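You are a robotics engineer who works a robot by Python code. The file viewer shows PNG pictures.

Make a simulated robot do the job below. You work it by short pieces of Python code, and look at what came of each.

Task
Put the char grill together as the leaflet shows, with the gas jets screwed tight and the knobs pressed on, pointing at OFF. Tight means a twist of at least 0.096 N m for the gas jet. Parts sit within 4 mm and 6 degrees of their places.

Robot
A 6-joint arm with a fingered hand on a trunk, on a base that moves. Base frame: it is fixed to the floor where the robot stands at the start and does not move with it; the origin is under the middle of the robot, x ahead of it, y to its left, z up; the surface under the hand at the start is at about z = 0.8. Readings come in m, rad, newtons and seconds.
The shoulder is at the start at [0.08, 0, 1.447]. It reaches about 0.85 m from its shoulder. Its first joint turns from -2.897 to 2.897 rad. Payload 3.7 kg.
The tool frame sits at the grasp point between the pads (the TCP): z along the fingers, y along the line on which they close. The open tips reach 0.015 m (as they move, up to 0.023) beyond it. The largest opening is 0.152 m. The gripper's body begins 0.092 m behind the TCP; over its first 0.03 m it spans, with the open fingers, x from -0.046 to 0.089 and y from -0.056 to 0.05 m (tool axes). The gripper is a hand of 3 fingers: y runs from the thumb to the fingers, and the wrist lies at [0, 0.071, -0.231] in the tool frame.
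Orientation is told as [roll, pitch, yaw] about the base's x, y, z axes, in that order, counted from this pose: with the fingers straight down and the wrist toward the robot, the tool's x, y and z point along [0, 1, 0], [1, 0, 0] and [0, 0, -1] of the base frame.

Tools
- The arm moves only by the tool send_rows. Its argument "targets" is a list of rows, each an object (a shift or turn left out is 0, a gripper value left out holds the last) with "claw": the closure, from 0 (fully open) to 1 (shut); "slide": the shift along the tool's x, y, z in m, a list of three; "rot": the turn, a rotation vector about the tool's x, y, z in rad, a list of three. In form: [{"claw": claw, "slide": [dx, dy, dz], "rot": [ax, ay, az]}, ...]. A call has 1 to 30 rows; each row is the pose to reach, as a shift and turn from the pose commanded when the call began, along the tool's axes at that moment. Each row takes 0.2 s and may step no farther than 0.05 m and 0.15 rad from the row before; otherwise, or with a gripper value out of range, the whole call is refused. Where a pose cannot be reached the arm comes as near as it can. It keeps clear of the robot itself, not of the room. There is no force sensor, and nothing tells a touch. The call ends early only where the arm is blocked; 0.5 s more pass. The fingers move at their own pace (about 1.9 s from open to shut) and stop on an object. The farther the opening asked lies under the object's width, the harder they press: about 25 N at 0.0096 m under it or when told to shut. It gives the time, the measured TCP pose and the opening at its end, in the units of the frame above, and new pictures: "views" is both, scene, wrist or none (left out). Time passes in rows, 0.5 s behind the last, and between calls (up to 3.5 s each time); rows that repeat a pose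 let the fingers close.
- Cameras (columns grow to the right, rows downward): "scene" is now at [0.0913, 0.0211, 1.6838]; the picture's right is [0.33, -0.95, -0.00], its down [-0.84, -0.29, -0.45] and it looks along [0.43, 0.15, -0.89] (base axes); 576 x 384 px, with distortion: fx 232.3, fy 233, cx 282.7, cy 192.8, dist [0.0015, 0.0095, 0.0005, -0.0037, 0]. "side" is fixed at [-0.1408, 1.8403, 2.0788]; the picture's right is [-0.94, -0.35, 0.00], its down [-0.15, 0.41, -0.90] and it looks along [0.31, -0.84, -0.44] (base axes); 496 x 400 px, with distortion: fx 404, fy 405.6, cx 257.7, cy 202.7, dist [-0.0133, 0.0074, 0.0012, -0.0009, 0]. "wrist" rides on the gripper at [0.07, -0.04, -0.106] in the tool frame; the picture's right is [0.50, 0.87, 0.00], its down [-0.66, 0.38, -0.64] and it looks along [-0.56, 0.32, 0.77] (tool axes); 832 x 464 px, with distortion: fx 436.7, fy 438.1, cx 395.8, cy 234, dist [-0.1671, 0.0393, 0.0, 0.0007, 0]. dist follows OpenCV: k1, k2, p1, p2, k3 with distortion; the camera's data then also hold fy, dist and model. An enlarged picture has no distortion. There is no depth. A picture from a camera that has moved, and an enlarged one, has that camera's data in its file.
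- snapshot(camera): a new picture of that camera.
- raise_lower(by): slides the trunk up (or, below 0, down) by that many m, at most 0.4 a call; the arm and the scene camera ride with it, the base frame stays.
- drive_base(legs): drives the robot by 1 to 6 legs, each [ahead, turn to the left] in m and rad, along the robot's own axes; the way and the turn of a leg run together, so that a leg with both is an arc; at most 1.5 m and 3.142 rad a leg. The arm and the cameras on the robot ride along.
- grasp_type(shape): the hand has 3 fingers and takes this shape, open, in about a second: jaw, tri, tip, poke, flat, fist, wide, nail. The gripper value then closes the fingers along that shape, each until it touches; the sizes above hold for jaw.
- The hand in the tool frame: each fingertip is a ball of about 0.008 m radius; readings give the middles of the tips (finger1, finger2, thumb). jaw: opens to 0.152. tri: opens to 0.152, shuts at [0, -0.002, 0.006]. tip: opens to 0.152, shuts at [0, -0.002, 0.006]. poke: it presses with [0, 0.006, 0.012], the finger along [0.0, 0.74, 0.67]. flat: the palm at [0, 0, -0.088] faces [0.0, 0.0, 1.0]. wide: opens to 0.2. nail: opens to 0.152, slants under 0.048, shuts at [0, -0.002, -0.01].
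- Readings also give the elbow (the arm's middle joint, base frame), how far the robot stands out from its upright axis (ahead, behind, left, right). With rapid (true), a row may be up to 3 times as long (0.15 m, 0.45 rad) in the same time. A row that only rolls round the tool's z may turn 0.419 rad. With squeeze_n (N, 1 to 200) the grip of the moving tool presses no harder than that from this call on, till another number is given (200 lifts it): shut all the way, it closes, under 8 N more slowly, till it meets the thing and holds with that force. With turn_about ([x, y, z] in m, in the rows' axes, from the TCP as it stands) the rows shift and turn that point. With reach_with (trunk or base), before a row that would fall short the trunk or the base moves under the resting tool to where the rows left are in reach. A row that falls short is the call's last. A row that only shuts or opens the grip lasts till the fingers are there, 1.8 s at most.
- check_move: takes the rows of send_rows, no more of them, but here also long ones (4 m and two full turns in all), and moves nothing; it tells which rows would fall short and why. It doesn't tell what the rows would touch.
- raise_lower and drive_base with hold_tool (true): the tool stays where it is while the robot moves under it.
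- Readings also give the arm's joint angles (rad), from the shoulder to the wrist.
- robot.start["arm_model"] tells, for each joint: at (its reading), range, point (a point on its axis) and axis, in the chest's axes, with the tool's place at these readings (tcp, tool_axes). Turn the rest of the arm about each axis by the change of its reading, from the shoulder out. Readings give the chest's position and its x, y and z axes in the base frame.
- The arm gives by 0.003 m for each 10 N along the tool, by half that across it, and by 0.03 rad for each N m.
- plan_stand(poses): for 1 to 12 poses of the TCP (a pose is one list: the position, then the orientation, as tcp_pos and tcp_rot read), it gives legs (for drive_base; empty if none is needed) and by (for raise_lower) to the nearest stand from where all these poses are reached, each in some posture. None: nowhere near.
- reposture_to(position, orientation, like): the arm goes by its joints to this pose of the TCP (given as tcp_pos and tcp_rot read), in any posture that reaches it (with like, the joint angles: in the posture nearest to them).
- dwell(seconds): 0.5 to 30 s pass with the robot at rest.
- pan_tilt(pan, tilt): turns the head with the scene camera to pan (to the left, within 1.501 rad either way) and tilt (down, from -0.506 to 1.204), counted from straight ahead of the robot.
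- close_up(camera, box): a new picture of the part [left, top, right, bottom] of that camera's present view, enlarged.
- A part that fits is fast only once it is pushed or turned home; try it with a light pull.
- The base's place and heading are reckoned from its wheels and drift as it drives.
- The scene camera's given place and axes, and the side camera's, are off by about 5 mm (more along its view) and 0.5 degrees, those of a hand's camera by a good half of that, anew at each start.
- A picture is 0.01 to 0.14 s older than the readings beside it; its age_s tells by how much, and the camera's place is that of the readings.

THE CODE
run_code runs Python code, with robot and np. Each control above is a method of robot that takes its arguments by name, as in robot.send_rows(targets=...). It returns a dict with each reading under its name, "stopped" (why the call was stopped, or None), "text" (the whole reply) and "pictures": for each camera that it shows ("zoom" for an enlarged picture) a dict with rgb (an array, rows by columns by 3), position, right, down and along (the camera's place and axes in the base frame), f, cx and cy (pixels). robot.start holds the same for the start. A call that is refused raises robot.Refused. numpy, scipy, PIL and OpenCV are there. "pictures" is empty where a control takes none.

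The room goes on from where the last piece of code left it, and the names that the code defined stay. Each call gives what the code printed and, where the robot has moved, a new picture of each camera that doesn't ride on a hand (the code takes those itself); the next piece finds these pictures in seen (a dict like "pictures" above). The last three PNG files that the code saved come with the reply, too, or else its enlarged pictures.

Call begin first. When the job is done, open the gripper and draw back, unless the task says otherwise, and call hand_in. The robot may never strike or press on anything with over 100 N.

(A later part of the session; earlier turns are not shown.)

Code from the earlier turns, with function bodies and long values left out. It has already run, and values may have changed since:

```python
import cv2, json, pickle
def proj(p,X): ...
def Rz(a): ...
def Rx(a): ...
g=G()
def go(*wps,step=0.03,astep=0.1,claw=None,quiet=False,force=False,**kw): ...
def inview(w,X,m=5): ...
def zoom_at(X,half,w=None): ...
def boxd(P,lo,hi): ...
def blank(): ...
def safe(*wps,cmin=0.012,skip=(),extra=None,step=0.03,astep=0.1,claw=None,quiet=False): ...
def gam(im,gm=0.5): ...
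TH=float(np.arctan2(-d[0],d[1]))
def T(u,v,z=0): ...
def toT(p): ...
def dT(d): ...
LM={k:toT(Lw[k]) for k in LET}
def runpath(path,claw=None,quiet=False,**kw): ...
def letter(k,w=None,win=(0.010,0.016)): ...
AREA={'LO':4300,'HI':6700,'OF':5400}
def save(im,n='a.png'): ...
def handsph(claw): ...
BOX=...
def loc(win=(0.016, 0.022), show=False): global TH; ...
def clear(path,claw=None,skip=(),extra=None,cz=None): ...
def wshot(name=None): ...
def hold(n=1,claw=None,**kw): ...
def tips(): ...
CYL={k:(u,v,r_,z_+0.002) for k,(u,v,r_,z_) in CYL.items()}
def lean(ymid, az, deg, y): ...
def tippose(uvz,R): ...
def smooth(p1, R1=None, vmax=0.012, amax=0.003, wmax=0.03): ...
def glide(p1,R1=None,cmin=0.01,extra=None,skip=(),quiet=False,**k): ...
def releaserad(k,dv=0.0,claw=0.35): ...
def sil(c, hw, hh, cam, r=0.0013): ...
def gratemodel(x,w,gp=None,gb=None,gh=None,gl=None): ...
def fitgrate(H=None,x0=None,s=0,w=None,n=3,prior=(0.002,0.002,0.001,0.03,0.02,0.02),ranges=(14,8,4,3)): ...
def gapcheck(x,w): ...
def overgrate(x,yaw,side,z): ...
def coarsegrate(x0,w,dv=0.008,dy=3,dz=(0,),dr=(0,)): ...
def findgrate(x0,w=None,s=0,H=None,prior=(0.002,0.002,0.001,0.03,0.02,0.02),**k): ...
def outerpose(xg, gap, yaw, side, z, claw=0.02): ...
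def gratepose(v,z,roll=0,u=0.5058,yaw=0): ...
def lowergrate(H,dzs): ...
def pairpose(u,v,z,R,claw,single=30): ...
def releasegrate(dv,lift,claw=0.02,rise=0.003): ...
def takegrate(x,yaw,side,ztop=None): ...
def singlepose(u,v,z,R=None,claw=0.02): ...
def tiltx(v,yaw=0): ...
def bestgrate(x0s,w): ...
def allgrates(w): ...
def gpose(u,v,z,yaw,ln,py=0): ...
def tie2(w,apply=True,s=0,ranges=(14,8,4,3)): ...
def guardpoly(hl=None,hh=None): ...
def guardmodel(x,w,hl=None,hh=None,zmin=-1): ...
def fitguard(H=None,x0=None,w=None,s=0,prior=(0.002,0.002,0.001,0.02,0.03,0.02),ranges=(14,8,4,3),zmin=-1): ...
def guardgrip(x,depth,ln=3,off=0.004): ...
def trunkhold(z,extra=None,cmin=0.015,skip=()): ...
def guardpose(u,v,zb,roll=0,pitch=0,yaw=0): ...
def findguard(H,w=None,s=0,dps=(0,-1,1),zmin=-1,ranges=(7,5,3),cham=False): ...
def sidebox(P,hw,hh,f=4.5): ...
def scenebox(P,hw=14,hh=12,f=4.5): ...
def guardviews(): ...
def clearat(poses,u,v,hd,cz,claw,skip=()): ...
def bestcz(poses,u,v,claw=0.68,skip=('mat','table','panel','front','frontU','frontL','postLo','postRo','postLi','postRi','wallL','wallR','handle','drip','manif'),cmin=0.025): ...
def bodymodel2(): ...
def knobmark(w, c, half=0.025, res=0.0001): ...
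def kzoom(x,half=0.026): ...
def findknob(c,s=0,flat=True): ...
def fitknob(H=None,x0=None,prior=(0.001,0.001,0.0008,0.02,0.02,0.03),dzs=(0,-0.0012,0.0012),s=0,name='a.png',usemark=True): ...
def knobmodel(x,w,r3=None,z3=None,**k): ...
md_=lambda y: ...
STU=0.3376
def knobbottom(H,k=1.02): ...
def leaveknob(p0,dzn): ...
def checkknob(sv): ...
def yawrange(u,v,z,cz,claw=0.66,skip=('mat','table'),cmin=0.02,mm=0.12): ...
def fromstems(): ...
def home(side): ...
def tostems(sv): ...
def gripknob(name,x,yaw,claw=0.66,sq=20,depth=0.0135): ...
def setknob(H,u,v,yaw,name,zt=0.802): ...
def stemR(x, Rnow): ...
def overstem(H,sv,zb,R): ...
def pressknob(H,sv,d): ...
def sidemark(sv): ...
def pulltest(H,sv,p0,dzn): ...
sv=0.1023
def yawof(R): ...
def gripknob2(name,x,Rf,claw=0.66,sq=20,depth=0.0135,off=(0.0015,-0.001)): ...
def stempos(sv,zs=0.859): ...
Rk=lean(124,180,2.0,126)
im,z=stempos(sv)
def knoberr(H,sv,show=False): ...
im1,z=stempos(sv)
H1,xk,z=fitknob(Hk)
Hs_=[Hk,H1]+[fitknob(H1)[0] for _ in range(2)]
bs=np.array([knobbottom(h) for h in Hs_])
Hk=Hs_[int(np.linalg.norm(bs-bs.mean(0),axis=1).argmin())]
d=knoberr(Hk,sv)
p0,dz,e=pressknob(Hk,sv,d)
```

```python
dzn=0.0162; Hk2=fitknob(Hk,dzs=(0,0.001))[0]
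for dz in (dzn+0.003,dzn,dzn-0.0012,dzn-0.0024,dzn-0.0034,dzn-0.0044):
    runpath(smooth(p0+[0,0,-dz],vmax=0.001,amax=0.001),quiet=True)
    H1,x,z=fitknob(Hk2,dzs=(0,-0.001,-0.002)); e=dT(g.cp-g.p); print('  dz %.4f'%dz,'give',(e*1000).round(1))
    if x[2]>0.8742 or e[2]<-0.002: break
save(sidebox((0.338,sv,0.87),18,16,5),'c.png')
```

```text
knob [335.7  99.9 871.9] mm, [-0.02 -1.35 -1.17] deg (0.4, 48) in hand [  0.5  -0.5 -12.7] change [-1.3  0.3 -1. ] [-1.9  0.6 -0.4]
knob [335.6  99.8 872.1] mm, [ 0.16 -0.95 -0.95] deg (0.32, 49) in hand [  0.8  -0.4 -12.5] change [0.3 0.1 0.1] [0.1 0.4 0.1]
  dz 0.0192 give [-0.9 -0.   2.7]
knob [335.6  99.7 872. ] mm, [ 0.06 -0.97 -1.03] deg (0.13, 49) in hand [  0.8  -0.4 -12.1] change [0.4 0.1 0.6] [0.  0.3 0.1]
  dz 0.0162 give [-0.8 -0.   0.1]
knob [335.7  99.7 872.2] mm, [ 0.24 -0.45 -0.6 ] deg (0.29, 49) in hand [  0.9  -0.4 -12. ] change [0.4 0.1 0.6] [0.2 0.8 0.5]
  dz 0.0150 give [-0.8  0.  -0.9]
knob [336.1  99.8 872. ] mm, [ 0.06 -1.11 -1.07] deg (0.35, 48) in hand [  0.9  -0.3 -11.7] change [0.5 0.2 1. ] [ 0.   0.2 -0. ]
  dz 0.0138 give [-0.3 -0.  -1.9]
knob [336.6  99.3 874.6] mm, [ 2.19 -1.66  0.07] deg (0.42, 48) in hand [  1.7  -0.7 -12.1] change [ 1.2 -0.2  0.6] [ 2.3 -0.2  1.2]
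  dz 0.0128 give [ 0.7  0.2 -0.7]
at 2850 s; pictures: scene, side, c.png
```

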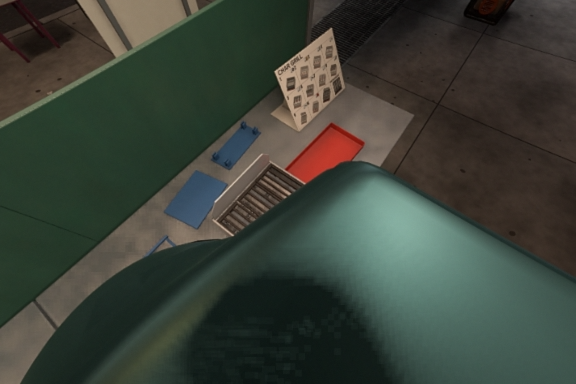

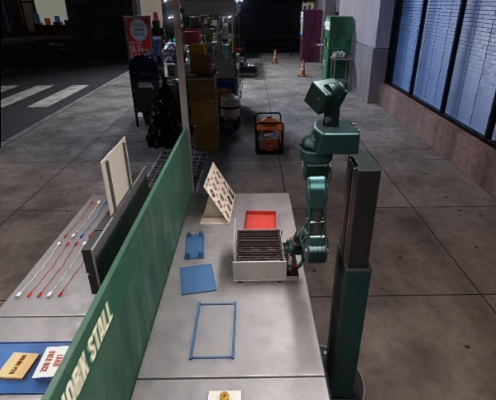

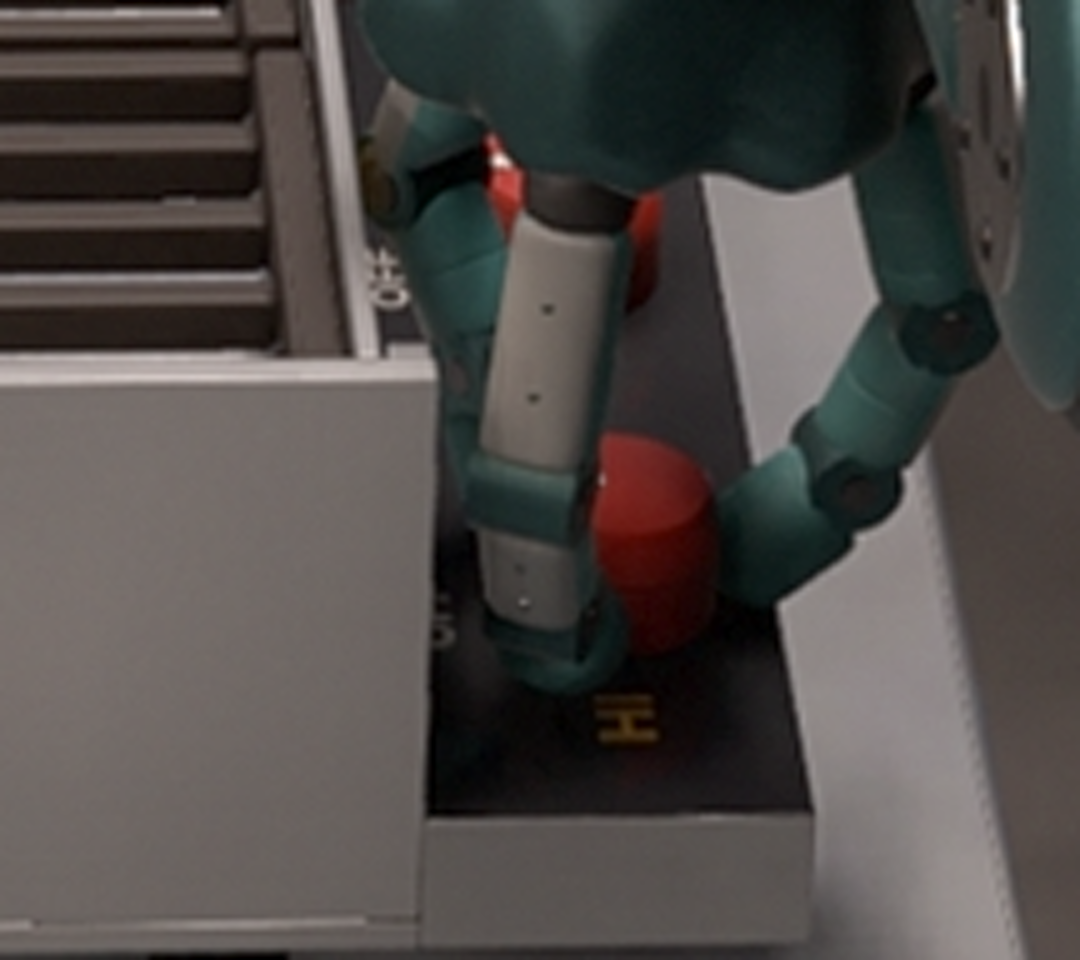

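```python
for dz in (0.015,0.017,0.019,0.021,0.023,0.024):
    runpath(smooth(p0+[0,0,-dz],vmax=0.001,amax=0.001),quiet=True)
    H1,x,z=fitknob(Hk2,dzs=(0,0.001)); e=dT(g.cp-g.p); print('  dz %.4f'%dz,'give',(e*1000).round(1))
    if e[2]>0.0058: break
for dz in (0.019,0.0162,0.0152,0.0144):
    runpath(smooth(p0+[0,0,-dz],vmax=0.001,amax=0.001),quiet=True)
    H1,x,z=fitknob(Hk2,dzs=(0,-0.001)); e=dT(g.cp-g.p); print('  dz %.4f'%dz,'give',(e*1000).round(1))
    if x[2]>0.8735 or e[2]<-0.0011: break
save(sidebox((0.338,sv,0.87),18,16,5),'c.png')
```

```text
knob [335.3  99.5 873.4] mm, [ 2.41 -2.    0.12] deg (0.39, 48) in hand [  1.8  -0.9 -12.2] change [ 1.3 -0.4  0.5] [ 2.3 -0.5  1.2]
  dz 0.0150 give [-0.6  0.7  0.2]
knob [337.4  99.8 872.4] mm, [ 2.29 -1.69 -0.11] deg (0.42, 48) in hand [  1.5  -0.8 -12.2] change [ 1.1 -0.3  0.4] [ 2.1 -0.4  1. ]
  dz 0.0170 give [1.2 0.7 1.1]
knob [337.3  99.2 872.4] mm, [ 2.1  -0.23 -0.04] deg (0.29, 50) in hand [  1.3  -1.1 -12.4] change [ 0.8 -0.6  0.2] [2.  1.1 1.1]
  dz 0.0190 give [0.7 0.2 2.9]
knob [336.2  99.8 872.3] mm, [ 1.64 -0.89 -0.8 ] deg (0.42, 47) in hand [  0.9  -0.9 -12.3] change [ 0.5 -0.4  0.4] [1.6 0.3 0.4]
  dz 0.0210 give [-0.5  0.5  5. ]
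knob [335.3 100.3 871.8] mm, [ 1.27 -0.88 -1.21] deg (0.36, 47) in hand [  0.9  -0.8 -12.5] change [ 0.4 -0.3  0.2] [ 1.4  0.4 -0. ]
  dz 0.0230 give [-1.4  0.8  6.3]
knob [336.  100.4 872.4] mm, [ 0.9  -0.85 -0.98] deg (0.39, 48) in hand [  0.4  -0.6 -12.3] change [-0.  -0.1  0.3] [0.8 0.6 0.1]
  dz 0.0190 give [-0.8  0.5  3. ]
knob [336.1 100.3 872.6] mm, [ 1.04 -1.06 -0.73] deg (0.41, 48) in hand [  0.7  -0.3 -12.1] change [0.2 0.2 0.5] [0.8 0.4 0.3]
  dz 0.0162 give [-0.4  0.3  0.6]
knob [336.5  99.4 873.6] mm, [ 0.76 -1.39 -0.99] deg (0.42, 48) in hand [  0.7  -0.3 -12. ] change [0.2 0.2 0.7] [0.6 0.1 0.1]
  dz 0.0152 give [ 0.  -0.5  0.8]
at 2860 s; pictures: scene, side, c.png
```

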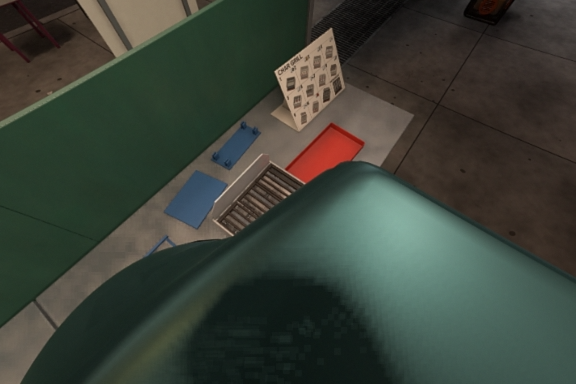

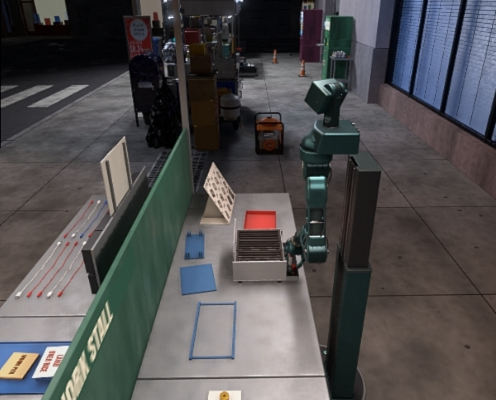

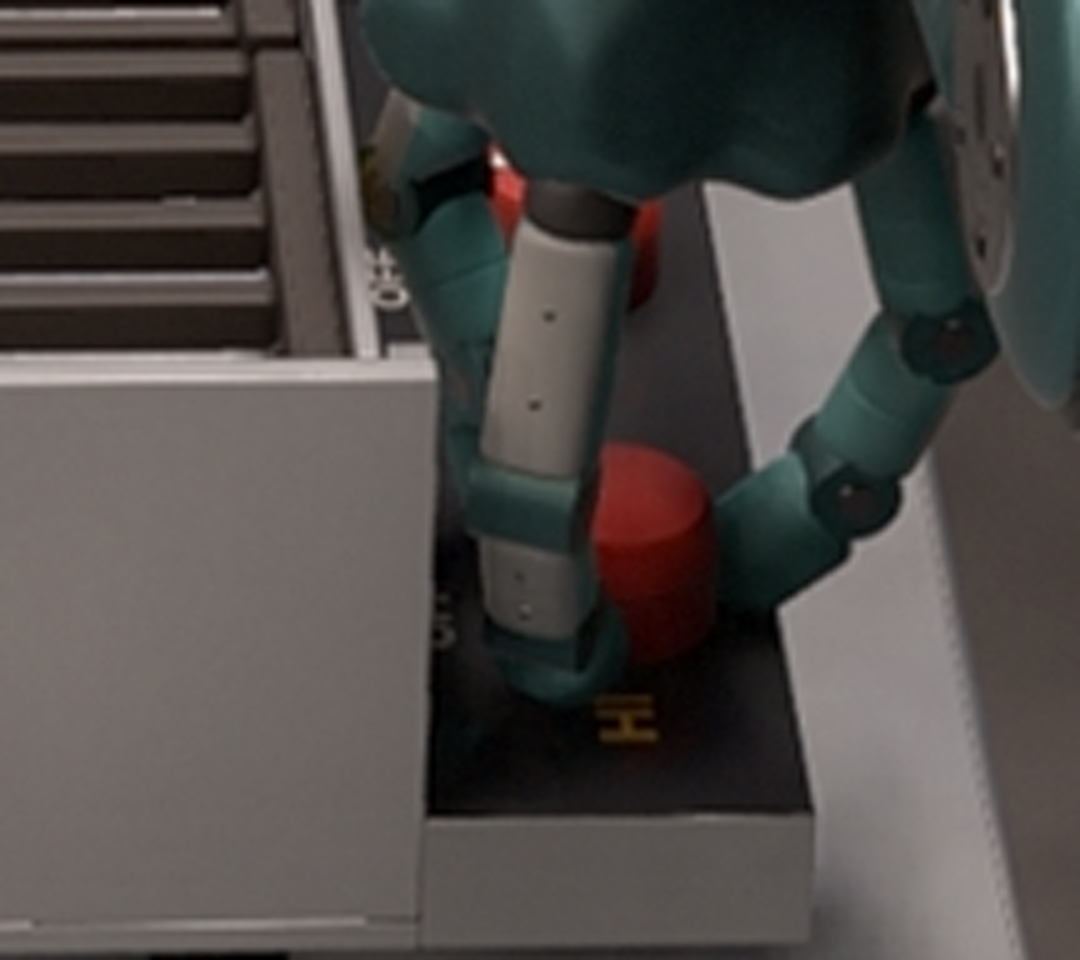

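```python
def sidetop(sv):
    im=sidebox((0.338,sv,0.87),18,16,5).astype('f4'); col=im[380:520,625:645].mean(1); r=col[:,0]-col[:,2]
    lo,hi=np.median(r[:25]),np.percentile(r,90); i=np.argmax(r>(lo+hi)/2); t=((lo+hi)/2-r[i-1])/(r[i]-r[i-1]); return 380+i-1+t
print('top px',[round(sidetop(sv),1) for _ in range(2)])
for dz in (0.0142,0.0132):
    runpath(smooth(p0+[0,0,-dz],vmax=0.001,amax=0.001),quiet=True)
    H1,x,z=fitknob(Hk2,dzs=(0,-0.001)); e=dT(g.cp-g.p); print('  dz %.4f'%dz,'give',(e*1000).round(1),'top px %.1f'%sidetop(sv))
    if x[2]>0.8745 or e[2]<-0.0011: break
blank()
```

```text
top px [np.float64(447.3), np.float64(447.2)]
knob [336.   99.6 874.2] mm, [ 1.07 -0.84 -0.64] deg (0.38, 48) in hand [  0.7  -0.4 -12.1] change [0.3 0.1 0.5] [0.9 0.7 0.4]
  dz 0.0142 give [-0.5 -0.2  0.2] top px 439.0
knob [336.1 100.2 874.7] mm, [ 1.   -1.03 -0.61] deg (0.39, 48) in hand [  0.7  -0.4 -12.1] change [0.2 0.1 0.6] [0.8 0.5 0.5]
  dz 0.0132 give [-0.4  0.3 -0.2] top px 434.2
at 2861 s; pictures: scene, side, a.png
```

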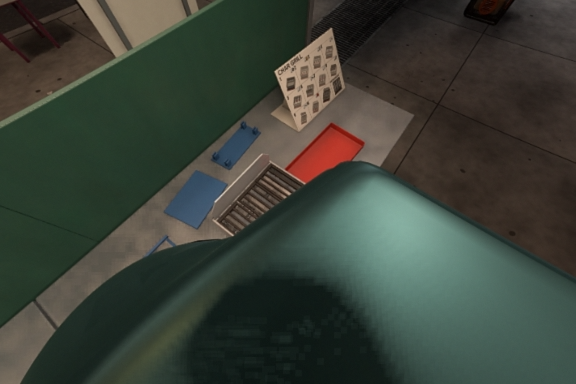

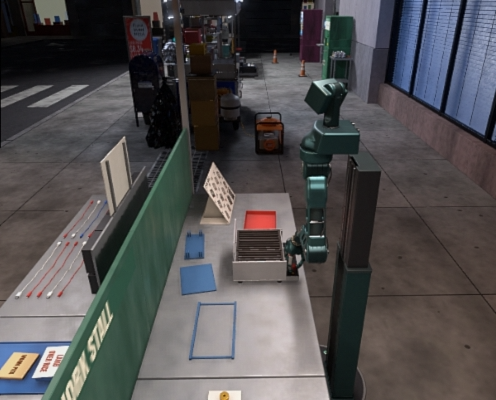

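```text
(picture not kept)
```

```python
runpath(smooth(p0+[0,0,0.008],vmax=0.002,amax=0.001),quiet=True); g.free=True; hold(3)
Hs_=[fitknob(H1)[0] for _ in range(3)]
for h in Hs_: print((dT(g.R@knobbottom(h))*1000).round(2))
bs=np.array([knobbottom(h) for h in Hs_]); Hk=Hs_[int(np.linalg.norm(bs-bs.mean(0),axis=1).argmin())]
d=knoberr(Hk,sv)
# level the knob's roll reading to what it read when fast
xk=fitknob(Hk)[1]; A=Rz(TH); Rk=A@Rx(-xk[3]*0.8)@A.T@g.R
glide(*overstem(Hk,sv,0.868,Rk),cmin=0.002,vmax=0.002,quiet=True); fitknob(Hk); d=knoberr(Hk,sv)
for cl in (0.79,0.735):
    Hs=handsph(cl); p,R=overstem(Hk,sv,0.847,Rk); Q=toT(p+Hs[:,:3]@R.T)
    print(cl,[(k,round(float((boxd(Q,*BOX[k])-Hs[:,3]).min())*1000,1)) for k in ('postLo','front','wallL')])
blank()
```

```text
knob [336.5 100.  896. ] mm, [ 0.88 -0.99 -0.58] deg (0.42, 48) in hand [  0.7  -0.3 -12.1] change [-0.   0.1  0. ] [-0.1 -0.  -0. ]
knob [336.5  99.9 896. ] mm, [ 0.98 -0.9  -0.43] deg (0.41, 48) in hand [  0.7  -0.3 -12.1] change [-0.  0.  0.] [-0.   0.   0.1]
knob [336.5 100.  896. ] mm, [ 0.91 -1.01 -0.55] deg (0.43, 48) in hand [  0.7  -0.3 -12.1] change [-0.   0.1  0. ] [-0.1 -0.1 -0. ]
[  0.33   1.15 -13.47]
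[  0.32   1.17 -13.46]
[  0.33   1.15 -13.46]
   LO [0.2 0.6] 0.91 bore from stem foot [ 0.2  0.1 24.8]
knob [336.5 100.  896. ] mm, [ 0.94 -1.06 -0.55] deg (0.45, 48) in hand [  0.7  -0.3 -12. ] change [-0.  0.  0.] [ 0.  -0.1  0. ]
knob [336.8 100.4 893.9] mm, [ 0.34 -0.79 -0.53] deg (0.31, 48) in hand [  0.7  -0.4 -12.1] change [-0.  -0.1  0. ] [0.2 0.2 0.1]
   LO [0.4 0. ] 0.92 bore from stem foot [ 0.6 -0.3 22.6]
0.79 [('postLo', 5.9), ('front', 3.1), ('wallL', 5.9)]
0.735 [('postLo', 5.3), ('front', 1.6), ('wallL', 4.9)]
at 2866 s; pictures: scene, side, a.png
```

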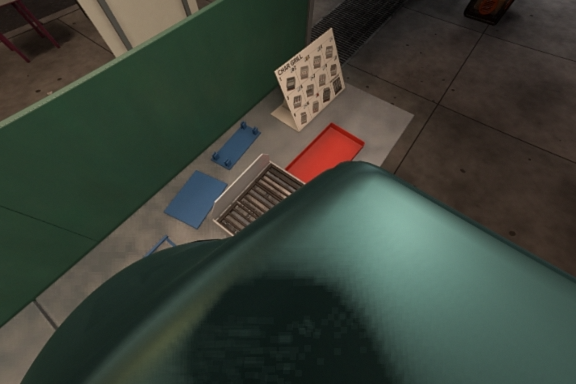

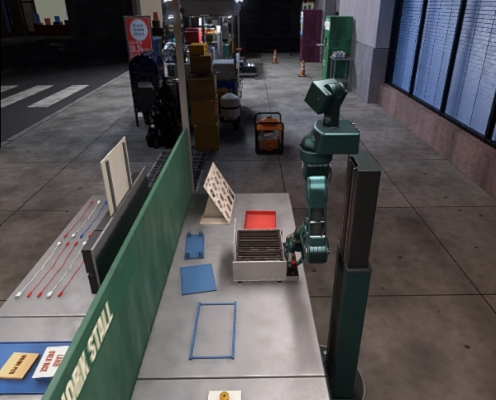

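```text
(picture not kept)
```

```python
def fine(p0,dz,Hh):
    runpath(smooth(p0+[0,0,-dz],vmax=0.001,amax=0.001),quiet=True)
    H1,x,z=fitknob(Hh,dzs=(0,-0.001)); e=dT(g.cp-g.p); tp=sidetop(sv); print('  dz %.4f'%dz,'give',(e*1000).round(1),'top px %.1f'%tp); return H1,x,e,tp
p0,dz,e=pressknob(Hk,sv,d); print(dz,e,tips(),sidetop(sv))
Hk2=fitknob(Hk,dzs=(0,0.001))[0]; dzn=dz-e-0.0005
for dd in (0.003,0,-0.0008,-0.0016):
    H1,x,e,tp=fine(p0,dzn+dd,Hk2)
    if e[2]<-0.0009: break
fine(p0,dzn+0.001,Hk2); blank()
```

```text
LO [ 0.2 -0. ] 0.93 bore from stem foot [-0.5 -0.3 16.7]
   LO [-0.3 -0. ] 0.92 bore from stem foot [-1.2 -0.7 13.8]
knob [335.8 100.  885.1] mm, [ 0.19 -0.54 -0.25] deg (0.27, 48) in hand [  0.7  -0.5 -12.1] change [-0.  -0.2 -0. ] [-0.   0.4  0.3]
  dz 0.003 give [-0.1 -0.4  0.2]
   LO [-0.5  0.1] 0.93 bore from stem foot [-0.9 -0.5 10.4]
knob [336.4 100.1 881.7] mm, [ 0.16 -0.44 -0.47] deg (0.12, 48) in hand [  0.4  -0.5 -12.1] change [-0.3 -0.2 -0.1] [-0.1  0.5  0.2]
  dz 0.006 give [ 0.3 -0.4 -0.3]
   LO [-0.2 -0.1] 0.92 bore from stem foot [-0.7 -0.4  7.6]
knob [336.3 100.4 878.9] mm, [ 0.23 -0.36 -0.42] deg (0.38, 48) in hand [  0.5  -0.6 -12.2] change [-0.2 -0.3 -0.1] [0.  0.6 0.2]
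  dz 0.009 give [ 0.2 -0.  -0.1]
   LO [ 0.4 -0.5] 0.94 bore from stem foot [-1.  -0.   4.8]
knob [335.6 101.1 876.1] mm, [ 0.18 -0.5  -0.53] deg (0.43, 47) in hand [  0.4  -0.7 -12.1] change [-0.3 -0.4 -0.1] [-0.1  0.4  0.1]
  dz 0.012 give [-0.6  0.7  0.1]
   LO [0.1 0.4] 0.94 bore from stem foot [-0.4 -0.3  1.4]
knob [336.6 100.1 872.6] mm, [-0.44 -0.44 -1.23] deg (0.35, 47) in hand [  0.2  -0.6 -12. ] change [-0.5 -0.3  0.1] [-0.6  0.4 -0.6]
  dz 0.0145 give [ 0.2 -0.4 -0.8]
   LO [0.1 0.5] 0.94 bore from stem foot [-0.6 -0.3  1.2]
knob [336.6 100.1 872.6] mm, [-0.65 -0.96 -1.66] deg (0.37, 47) in hand [  0.   -0.6 -12.1] change [-0.7 -0.3 -0.1] [-0.9 -0.  -1. ]
  dz 0.0165 give [ 0.1 -0.5  1.1]
   LO [0.3 0.9] 0.92 bore from stem foot [-0.2  0.1 -0.2]
knob [336.7 100.1 871.3] mm, [-0.42 -0.59 -1.26] deg (0.46, 48) in hand [  0.1  -0.7 -12.3] change [-0.6 -0.4 -0.3] [-0.6  0.4 -0.6]
  dz 0.0185 give [ 0.2 -0.5  1.6]
   LO [0.4 0.9] 0.92 bore from stem foot [-0.1  0.1 -0.3]
knob [336.6 100.2 871.3] mm, [-0.54 -0.9  -1.58] deg (0.39, 47) in hand [  0.1  -0.6 -12.4] change [-0.6 -0.3 -0.3] [-0.7  0.1 -0.9]
  dz 0.02 give [ 0.2 -0.5  3. ]
   LO [0.2 0.5] 0.93 bore from stem foot [-0.2 -0.   0.1]
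knob [336.7 100.4 871.8] mm, [-0.47 -0.9  -1.58] deg (0.35, 48) in hand [  0.1  -0.6 -12.5] change [-0.6 -0.3 -0.5] [-0.6  0.2 -0.9]
  dz 0.0215 give [ 0.3 -0.2  4.9]
   LO [-0.   0.4] 0.94 bore from stem foot [-0.5 -0.3  0.5]
knob [336.7 100.2 872.5] mm, [-0.44 -0.93 -1.51] deg (0.34, 47) in hand [  0.   -0.7 -12.8] change [-0.7 -0.4 -0.7] [-0.6  0.2 -0.8]
  dz 0.023 give [ 0.2 -0.4  6.9]
0.023 0.006852941691035119 tips [[17.4, 10.1, 3.9], [-20.7, 12.3, 4.8], [0.7, -21.5, 4.5]] circle c [-2.3  0.3] r 22.0 w 32.2 447.81173527240753
knob [336.7 100.3 872.4] mm, [-0.49 -1.03 -1.55] deg (0.44, 47) in hand [ -0.   -0.6 -12.7] change [-0.7 -0.3 -0.6] [-0.7  0.1 -0.9]
knob [336.3 100.1 873. ] mm, [-0.52 -0.78 -1.59] deg (0.44, 47) in hand [ -0.1  -0.3 -12.8] change [-0.1  0.3 -0.1] [-0.1  0.  -0.1]
  dz 0.0186 give [-0.1 -0.9  3. ] top px 448.5
knob [336.6 100.  872.7] mm, [-0.47 -0.45 -1.34] deg (0.42, 47) in hand [  0.   -0.4 -12.5] change [0.  0.2 0.2] [0.  0.2 0.1]
  dz 0.0156 give [ 0.2 -0.8  0. ] top px 448.0
knob [336.5 100.2 872.7] mm, [-0.53 -0.59 -1.13] deg (0.33, 46) in hand [ -0.   -0.3 -12.3] change [-0.   0.3  0.4] [-0.   0.1  0.4]
  dz 0.0148 give [ 0.1 -0.8 -0.6] top px 447.9
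knob [336.6 100.1 872.6] mm, [-0.52 -0.59 -1.31] deg (0.41, 47) in hand [ -0.   -0.4 -12.3] change [-0.   0.2  0.4] [-0.   0.1  0.2]
  dz 0.0140 give [ 0.1 -0.8 -1.4] top px 448.0
knob [336.7 100.3 872.4] mm, [-0.53 -0.81 -1.5 ] deg (0.41, 47) in hand [ -0.1  -0.5 -12.5] change [-0.1  0.2  0.2] [-0.  0.  0.]
  dz 0.0166 give [ 0.2 -0.5  0.7] top px 448.2
at 2887 s; pictures: scene, side, a.png
```

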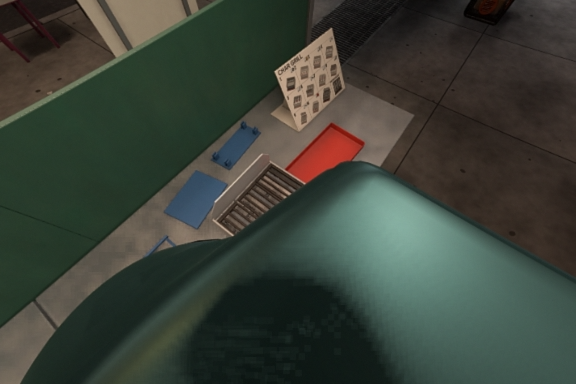

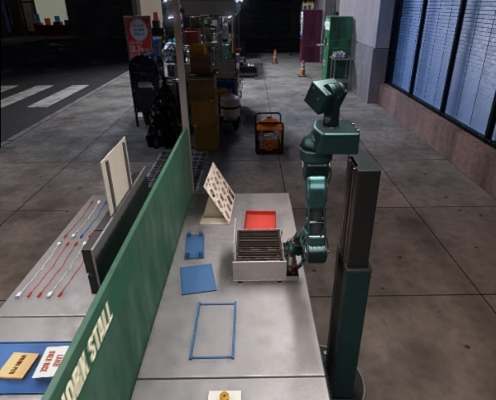

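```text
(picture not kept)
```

```python
print('tool x in T',dT(g.R[:,0]).round(2))
hold(4,0.735); print(tips()); g.free=True
H1,x,z=fitknob(Hk2,dzs=(0,)); print('top px',sidetop(sv))
F=np.array(g.r['fingertips']); kc=H1[0][:2]-[0.0018,-0.0009]; print('gaps mm',((np.linalg.norm(F[:,:2]-kc,axis=1)-0.018-0.008)*1000).round(1))
Hs=handsph(0.735)
for sh in (0,0.001,0.002):
    Q=toT(g.p-g.R[:,0]*sh+Hs[:,:3]@g.R.T); print(sh,[(k,round(float((boxd(Q,*BOX[k])-Hs[:,3]).min())*1000,1)) for k in ('postLo','front','wallL')])
save(gam(g.w['rgb'],0.8),'a.png')
```

```text
tool x in T [-0.81 -0.59 -0.02]
tips [[21.3, 11.9, 4.2], [-23.1, 13.0, 4.9], [0.2, -24.5, 3.6]] circle c [-1.2  0.6] r 25.2 w 41.4
knob [336.7 100.7 872.3] mm, [-0.54 -0.28 -1.14] deg (0.35, 55) in hand [ -0.4  -1.  -13. ] change [-0.4 -0.4 -0.3] [-0.1  0.6  0.3]
top px 447.7926479578018
gaps mm [ 0.4 -1.3 -1.5]
0 [('postLo', 6.2), ('front', 2.7), ('wallL', 5.8)]
0.001 [('postLo', 5.5), ('front', 1.9), ('wallL', 5.0)]
0.002 [('postLo', 4.9), ('front', 1.1), ('wallL', 4.2)]
at 2889 s; pictures: scene, side, a.png
```

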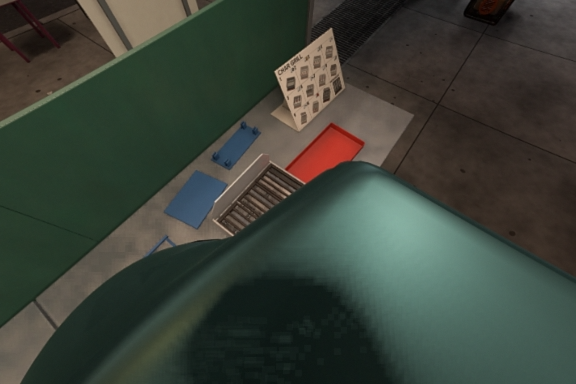

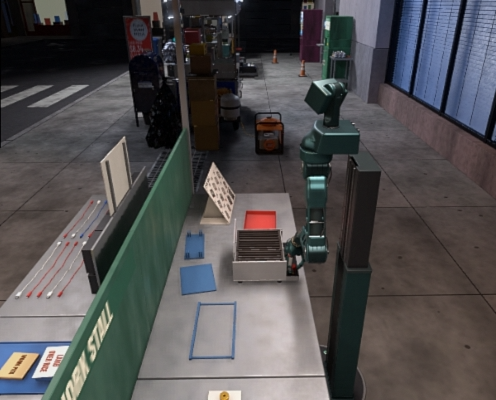

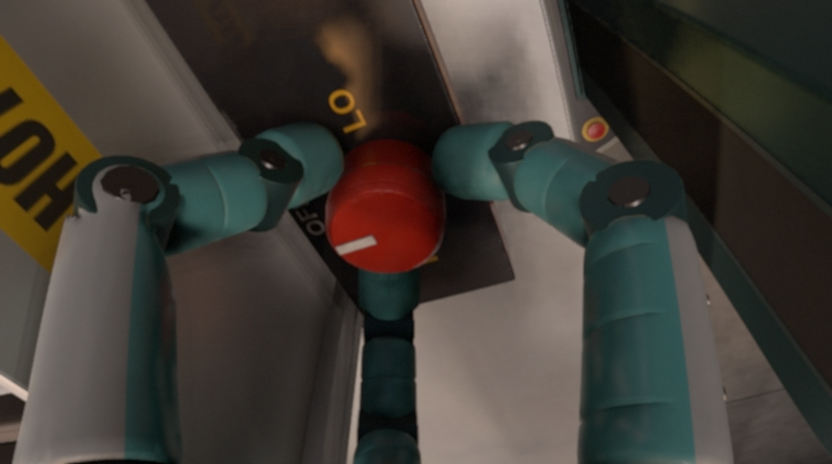

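```python
hold(3,0.70); print(tips(), 'top px',sidetop(sv))
go((g.p+[0,0,0.018],None),step=0.003,quiet=True); print('top px',sidetop(sv))
go((g.p+Rz(TH)@[-0.004,0,0.02],None),step=0.006,quiet=True)
CYL['kL']=(STU,sv,0.018,0.871)
safe(tippose((0.325,sv-0.003,0.935),lean(124,180,2,123)),cmin=0.002,step=0.008,quiet=True)
w=checkknob(sv); print('top px',sidetop(sv))
save(gam(g.w['rgb'],0.8),'a.png'); save(sidebox((0.345,0.0,0.87),30,30,2.6),'c.png')
```

```text
tips [[27.9, 16.5, 6.1], [-29.3, 16.8, 6.8], [0.2, -31.9, 5.6]] circle c [-0.8  0.8] r 32.7 w 47.4 top px 447.93877643346786
top px 446.7313438653946
pnp: too few 1
mark [346.7 102.8] az -0.5 [12.1  3.1]
top px 445.6581197977066
at 2894 s; pictures: scene, side, a.png, c.png
```

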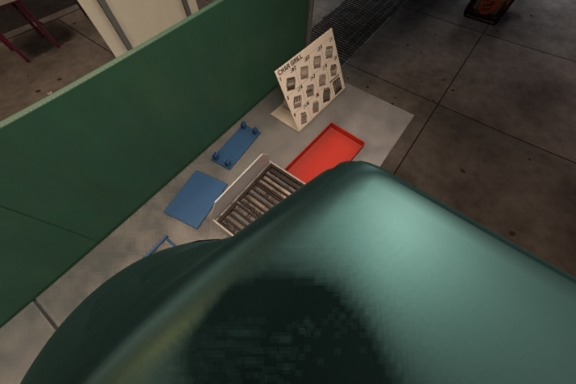

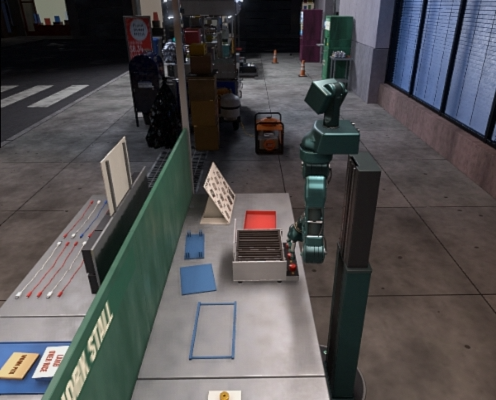

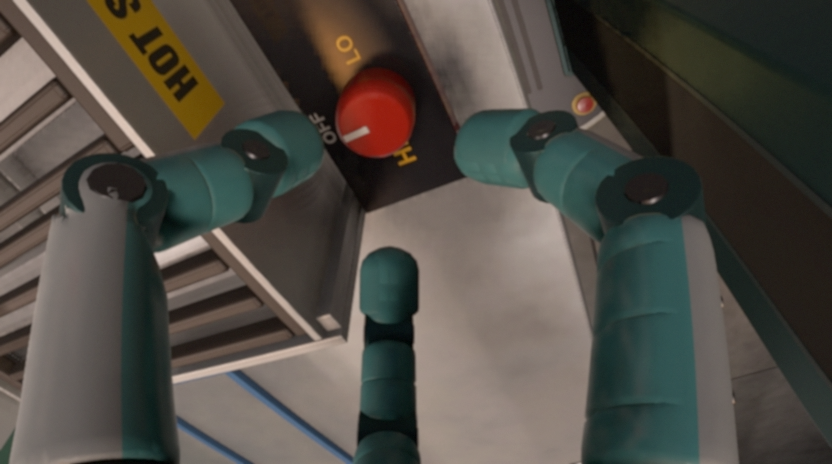

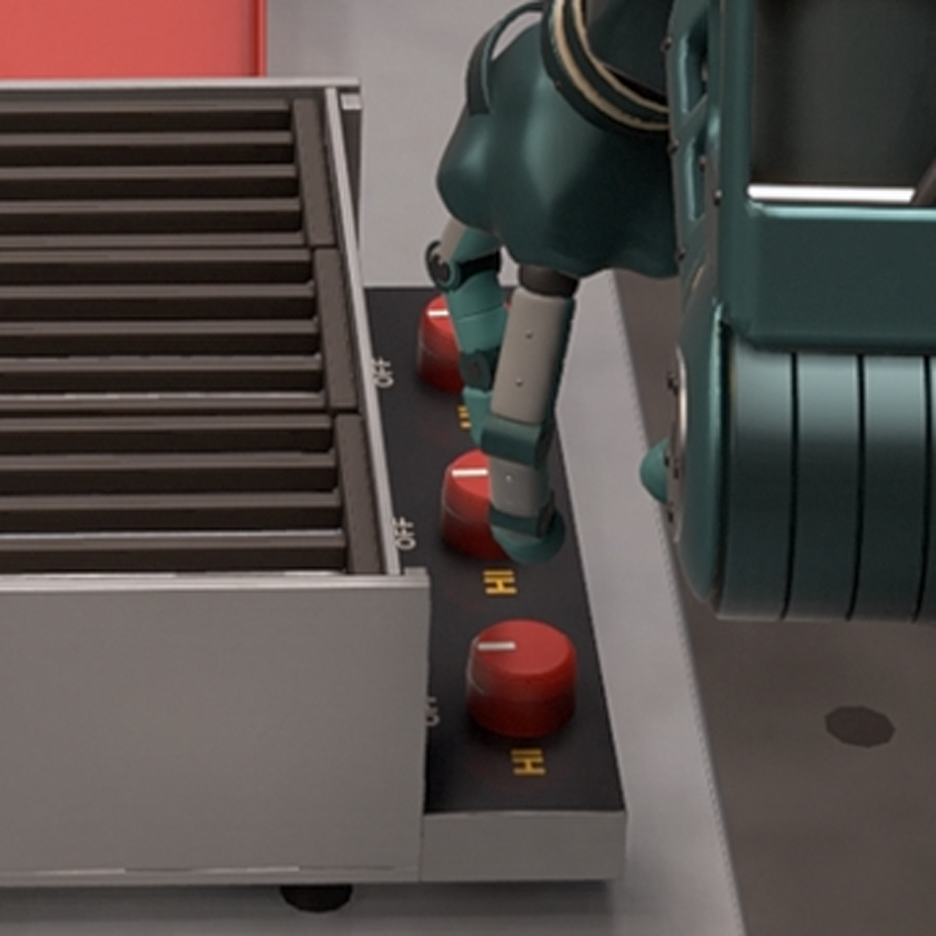

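```python
sv=0.0001; Rt=lean(124,180,2.5,120)
safe(tippose((0.325,0.1,0.95),lean(124,180,2,123)),tippose((0.332,sv,0.95),Rt),cmin=0.002,step=0.015,quiet=True)
hold(2,0.70); ok=loc(); print(np.degrees(TH))
def kpose(x,zz,R,off=(0.0015,-0.001)):
    p,R=tippose((x[0],x[1],zz),R); return p-R@np.array([off[0],off[1],0]),R
x=np.array([STU,sv,0.872,0,0,0.0]); fl=dict(prior=(0.001,0.001,0.0003,0.002,0.002,0.02),dzs=(0,))
glide(*kpose(x,0.90,Rt),cmin=0.002,quiet=True); x=fitknob(x0=x,s=1.0,**fl)[1]
print(clear([kpose(x,0.8585,Rt)],0.70,skip=('kM','panel')))
save(sidebox((0.338,sv,0.87),18,16,5),'c.png')
```

```text
loc: too few 1
17.848649080151993
knob [335.   -1.6 874.1] mm, [ 0.04 -0.07 -1.05] deg (0.48, 75) in hand [ 5.7 -0.4 31.8] 
(0.008, 'front', (0, 14))
at 2900 s; pictures: scene, side, a.png, c.png
```

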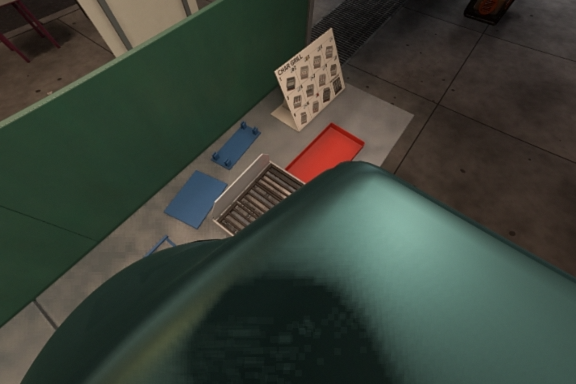

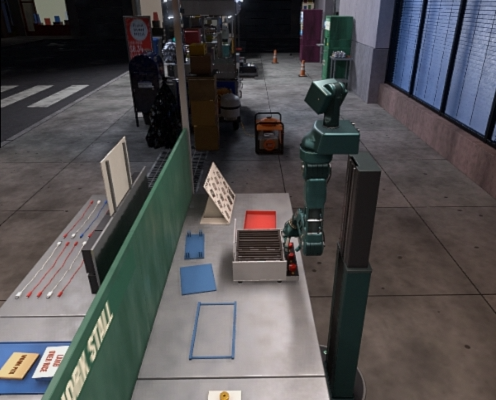

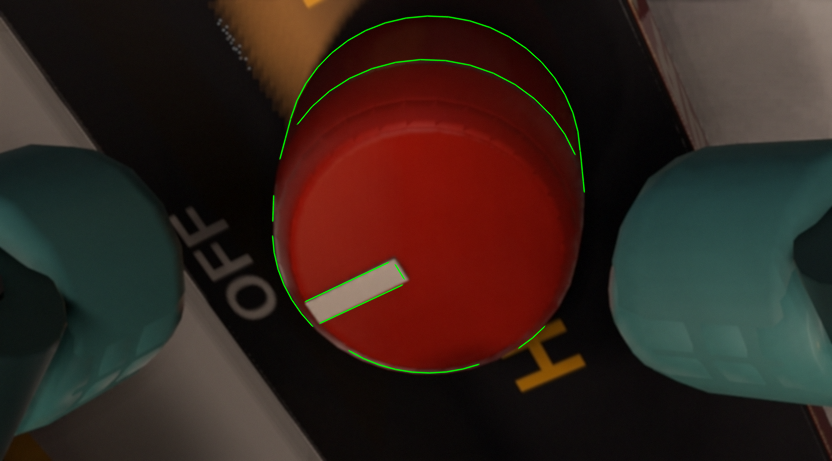

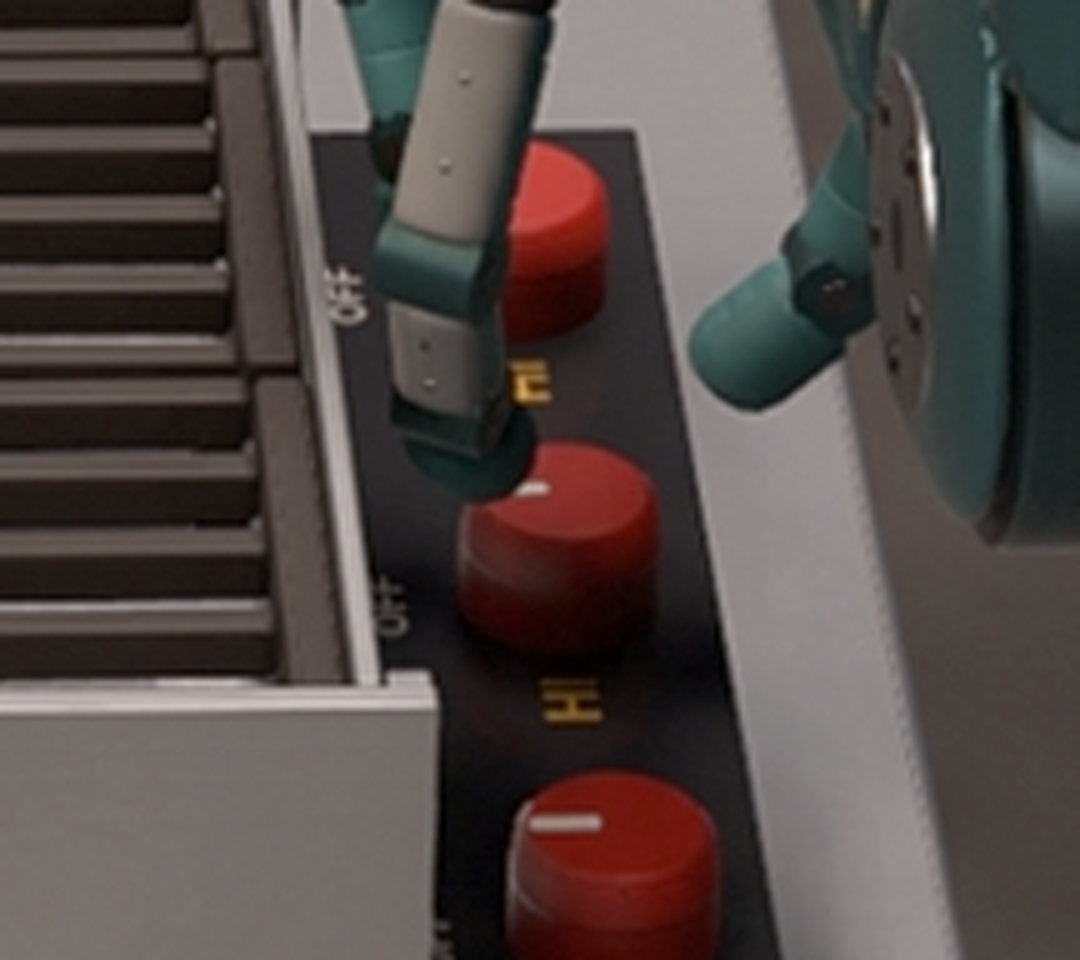

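```python
def kcentre(sv):
    wshot(); z=zoom_at(T(STU,sv,0.865),0.028,g.w); m=knobmark(z,(STU,sv,0.8705)); a=np.radians(m[1]); c=m[0]-0.00895*np.array([np.cos(a),np.sin(a)])
    print('   centre',(c*1000).round(1),'az %.1f'%m[1],(m[2]*1000).round(1),'in hand',((g.cR.T@(T(c[0],c[1],0.8705)-g.cp))*1000).round(1)); return c
def sidetop2(sv,c0,c1):
    im=sidebox((0.338,sv,0.87),18,16,5).astype('f4'); col=im[400:520,c0:c1].mean(1); r=col[:,0]-col[:,2]
    lo,hi=np.median(r[:15]),np.percentile(r,90); i=np.argmax(r>(lo+hi)/2); t=((lo+hi)/2-r[i-1])/(r[i]-r[i-1]); return 400+i-1+t
def regrip(sv,Rt,name):
    sk=(name,'panel')
    c=kcentre(sv); glide(*tippose((c[0],c[1],0.878),Rt),cmin=0.002,skip=sk,vmax=0.004,quiet=True)
    c=kcentre(sv); glide(*tippose((c[0],c[1],0.863),Rt),cmin=0.001,skip=sk,vmax=0.003,quiet=True)
    c=kcentre(sv); g.free=False; glide(*tippose((c[0],c[1],0.8585),Rt),cmin=0.001,skip=sk,vmax=0.002,amax=0.001,quiet=True)
    c=kcentre(sv); print('give',(dT(g.cp-g.p)*1000).round(1))
regrip(sv,Rt,'kM')
save(gam(g.w['rgb'],0.8),'a.png'); save(sidebox((0.338,sv,0.87),18,16,5),'c.png')
```

```text
centre [336.  -0.] az 0.2 [11.9  3.2] in hand [ 4.1  0.6 35.4]
   centre [336.2   0.7] az 0.3 [11.9  3.2] in hand [-0.3  0.6 13.6]
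   centre [336.    0.6] az 0.4 [11.9  3.1] in hand [-0.1 -0.1 -1.6]
   centre [335.8  -0.3] az 0.6 [11.8  3.1] in hand [ 0.2 -0.7 -7.5]
give [ 0.2 -0.2 -1.5]
at 2905 s; pictures: scene, side, a.png, c.png
```

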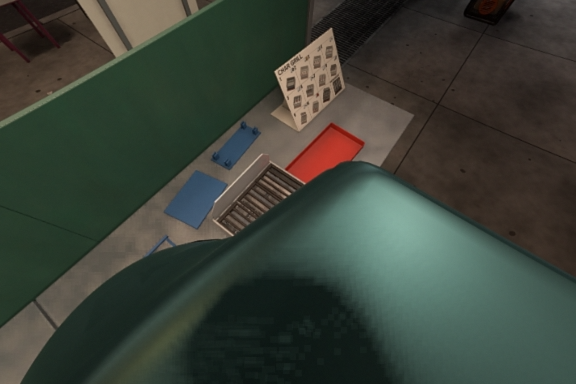

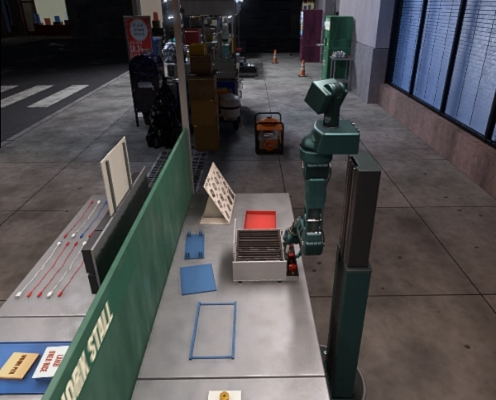

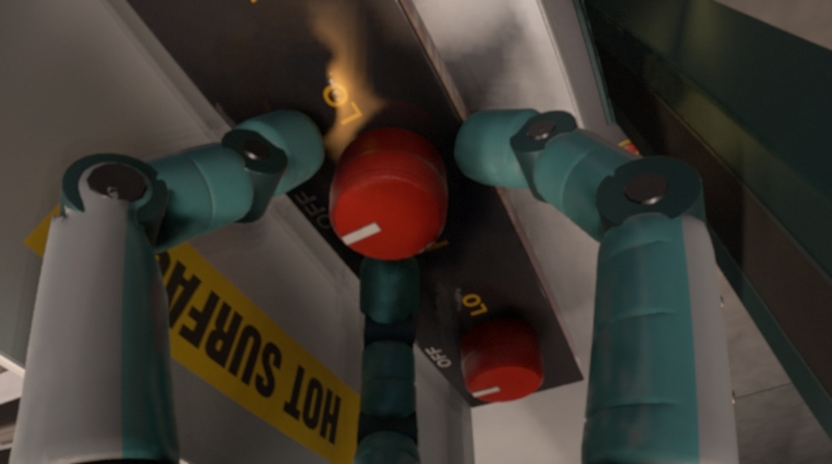

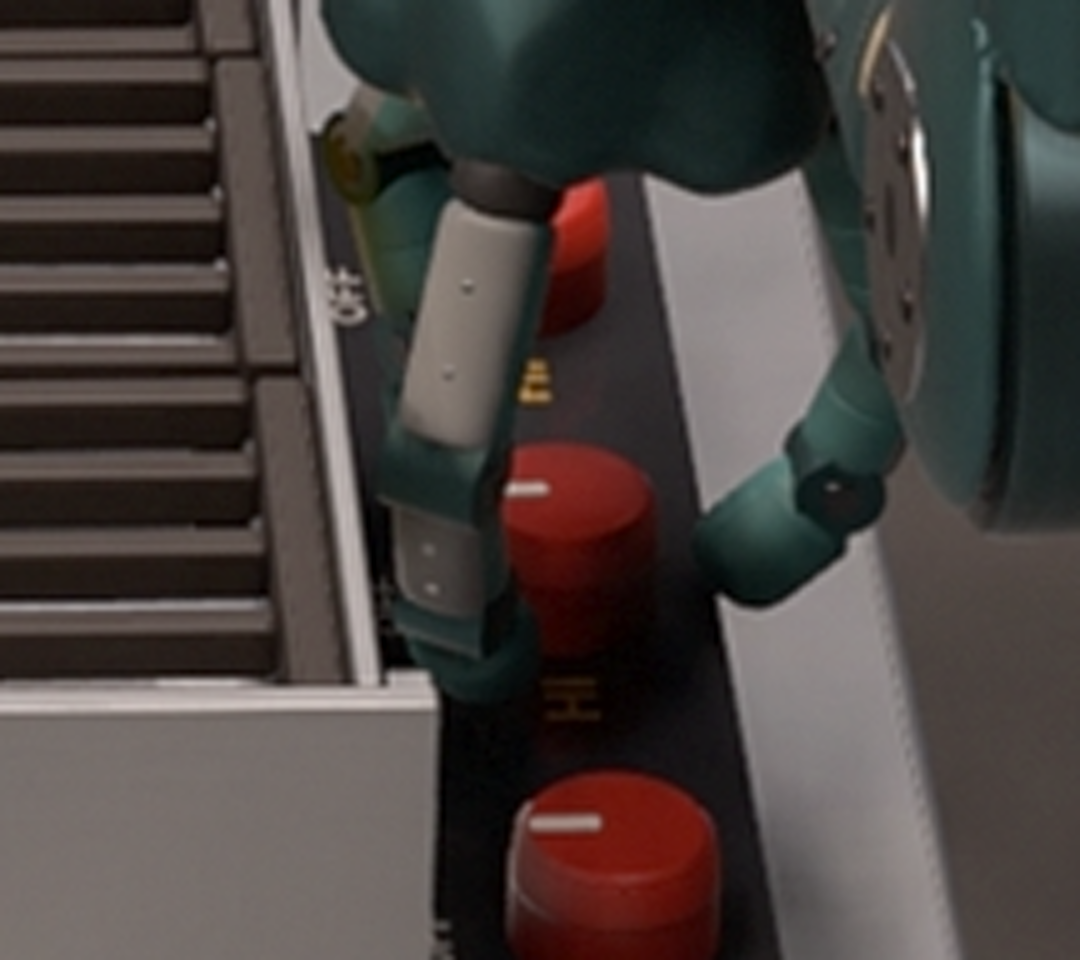

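```python
def lightpull(sv,c0,c1):
    t0=sidetop2(sv,c0,c1); hold(2,0.73); hold(6,1.0,squeeze_n=10); print(tips()); p0=g.p.copy()
    def st(dz):
        if dz is not None: runpath(smooth(p0+[0,0,dz],vmax=0.001,amax=0.001),quiet=True)
        wshot(); e=dT(g.cp-g.p); t=sidetop2(sv,c0,c1); print('  dz',dz,'give',(e*1000).round(1),'hand z %.1f'%(g.cp[2]*1000),'top px %.1f'%t); return e,t
    print('  top before %.1f'%t0); st(None); st(-0.002); e,t0=st(-0.001); ok=True; dz=-0.001
    for i in range(5):
        dz+=0.0007; e,t=st(round(dz,4))
        if t<t0-3: ok=False; break
        if e[2]<-0.0012: break
    st(round(dz+e[2]-0.0005,4)); return ok
ok=lightpull(sv,575,595); print(ok); kcentre(sv)
save(sidebox((0.338,sv,0.87),18,16,5),'c.png')
```

```text
tips [[19.1, 12.3, 5.7], [-19.8, 12.0, 6.2], [-0.1, -22.9, 6.0]] circle c [-0.3  0. ] r 22.9 w 32.2
  top before 446.8
  dz None give [-0.  -0.  -2.2] hand z 862.3 top px 446.8
  dz -0.002 give [-0.2 -0.1 -0.6] hand z 861.9 top px 447.0
  dz -0.001 give [-0.3 -0.1 -1.3] hand z 862.2 top px 446.8
  dz -0.0003 give [-0.1 -0.1 -1.6] hand z 862.6 top px 446.9
  dz -0.0024 give [-0.2 -0.2  0.2] hand z 862.3 top px 446.8
True
   centre [335.6  -0. ] az 0.4 [11.9  3.2] in hand [-0.  -0.6 -8.2]
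at 2912 s; pictures: scene, side, c.png
```

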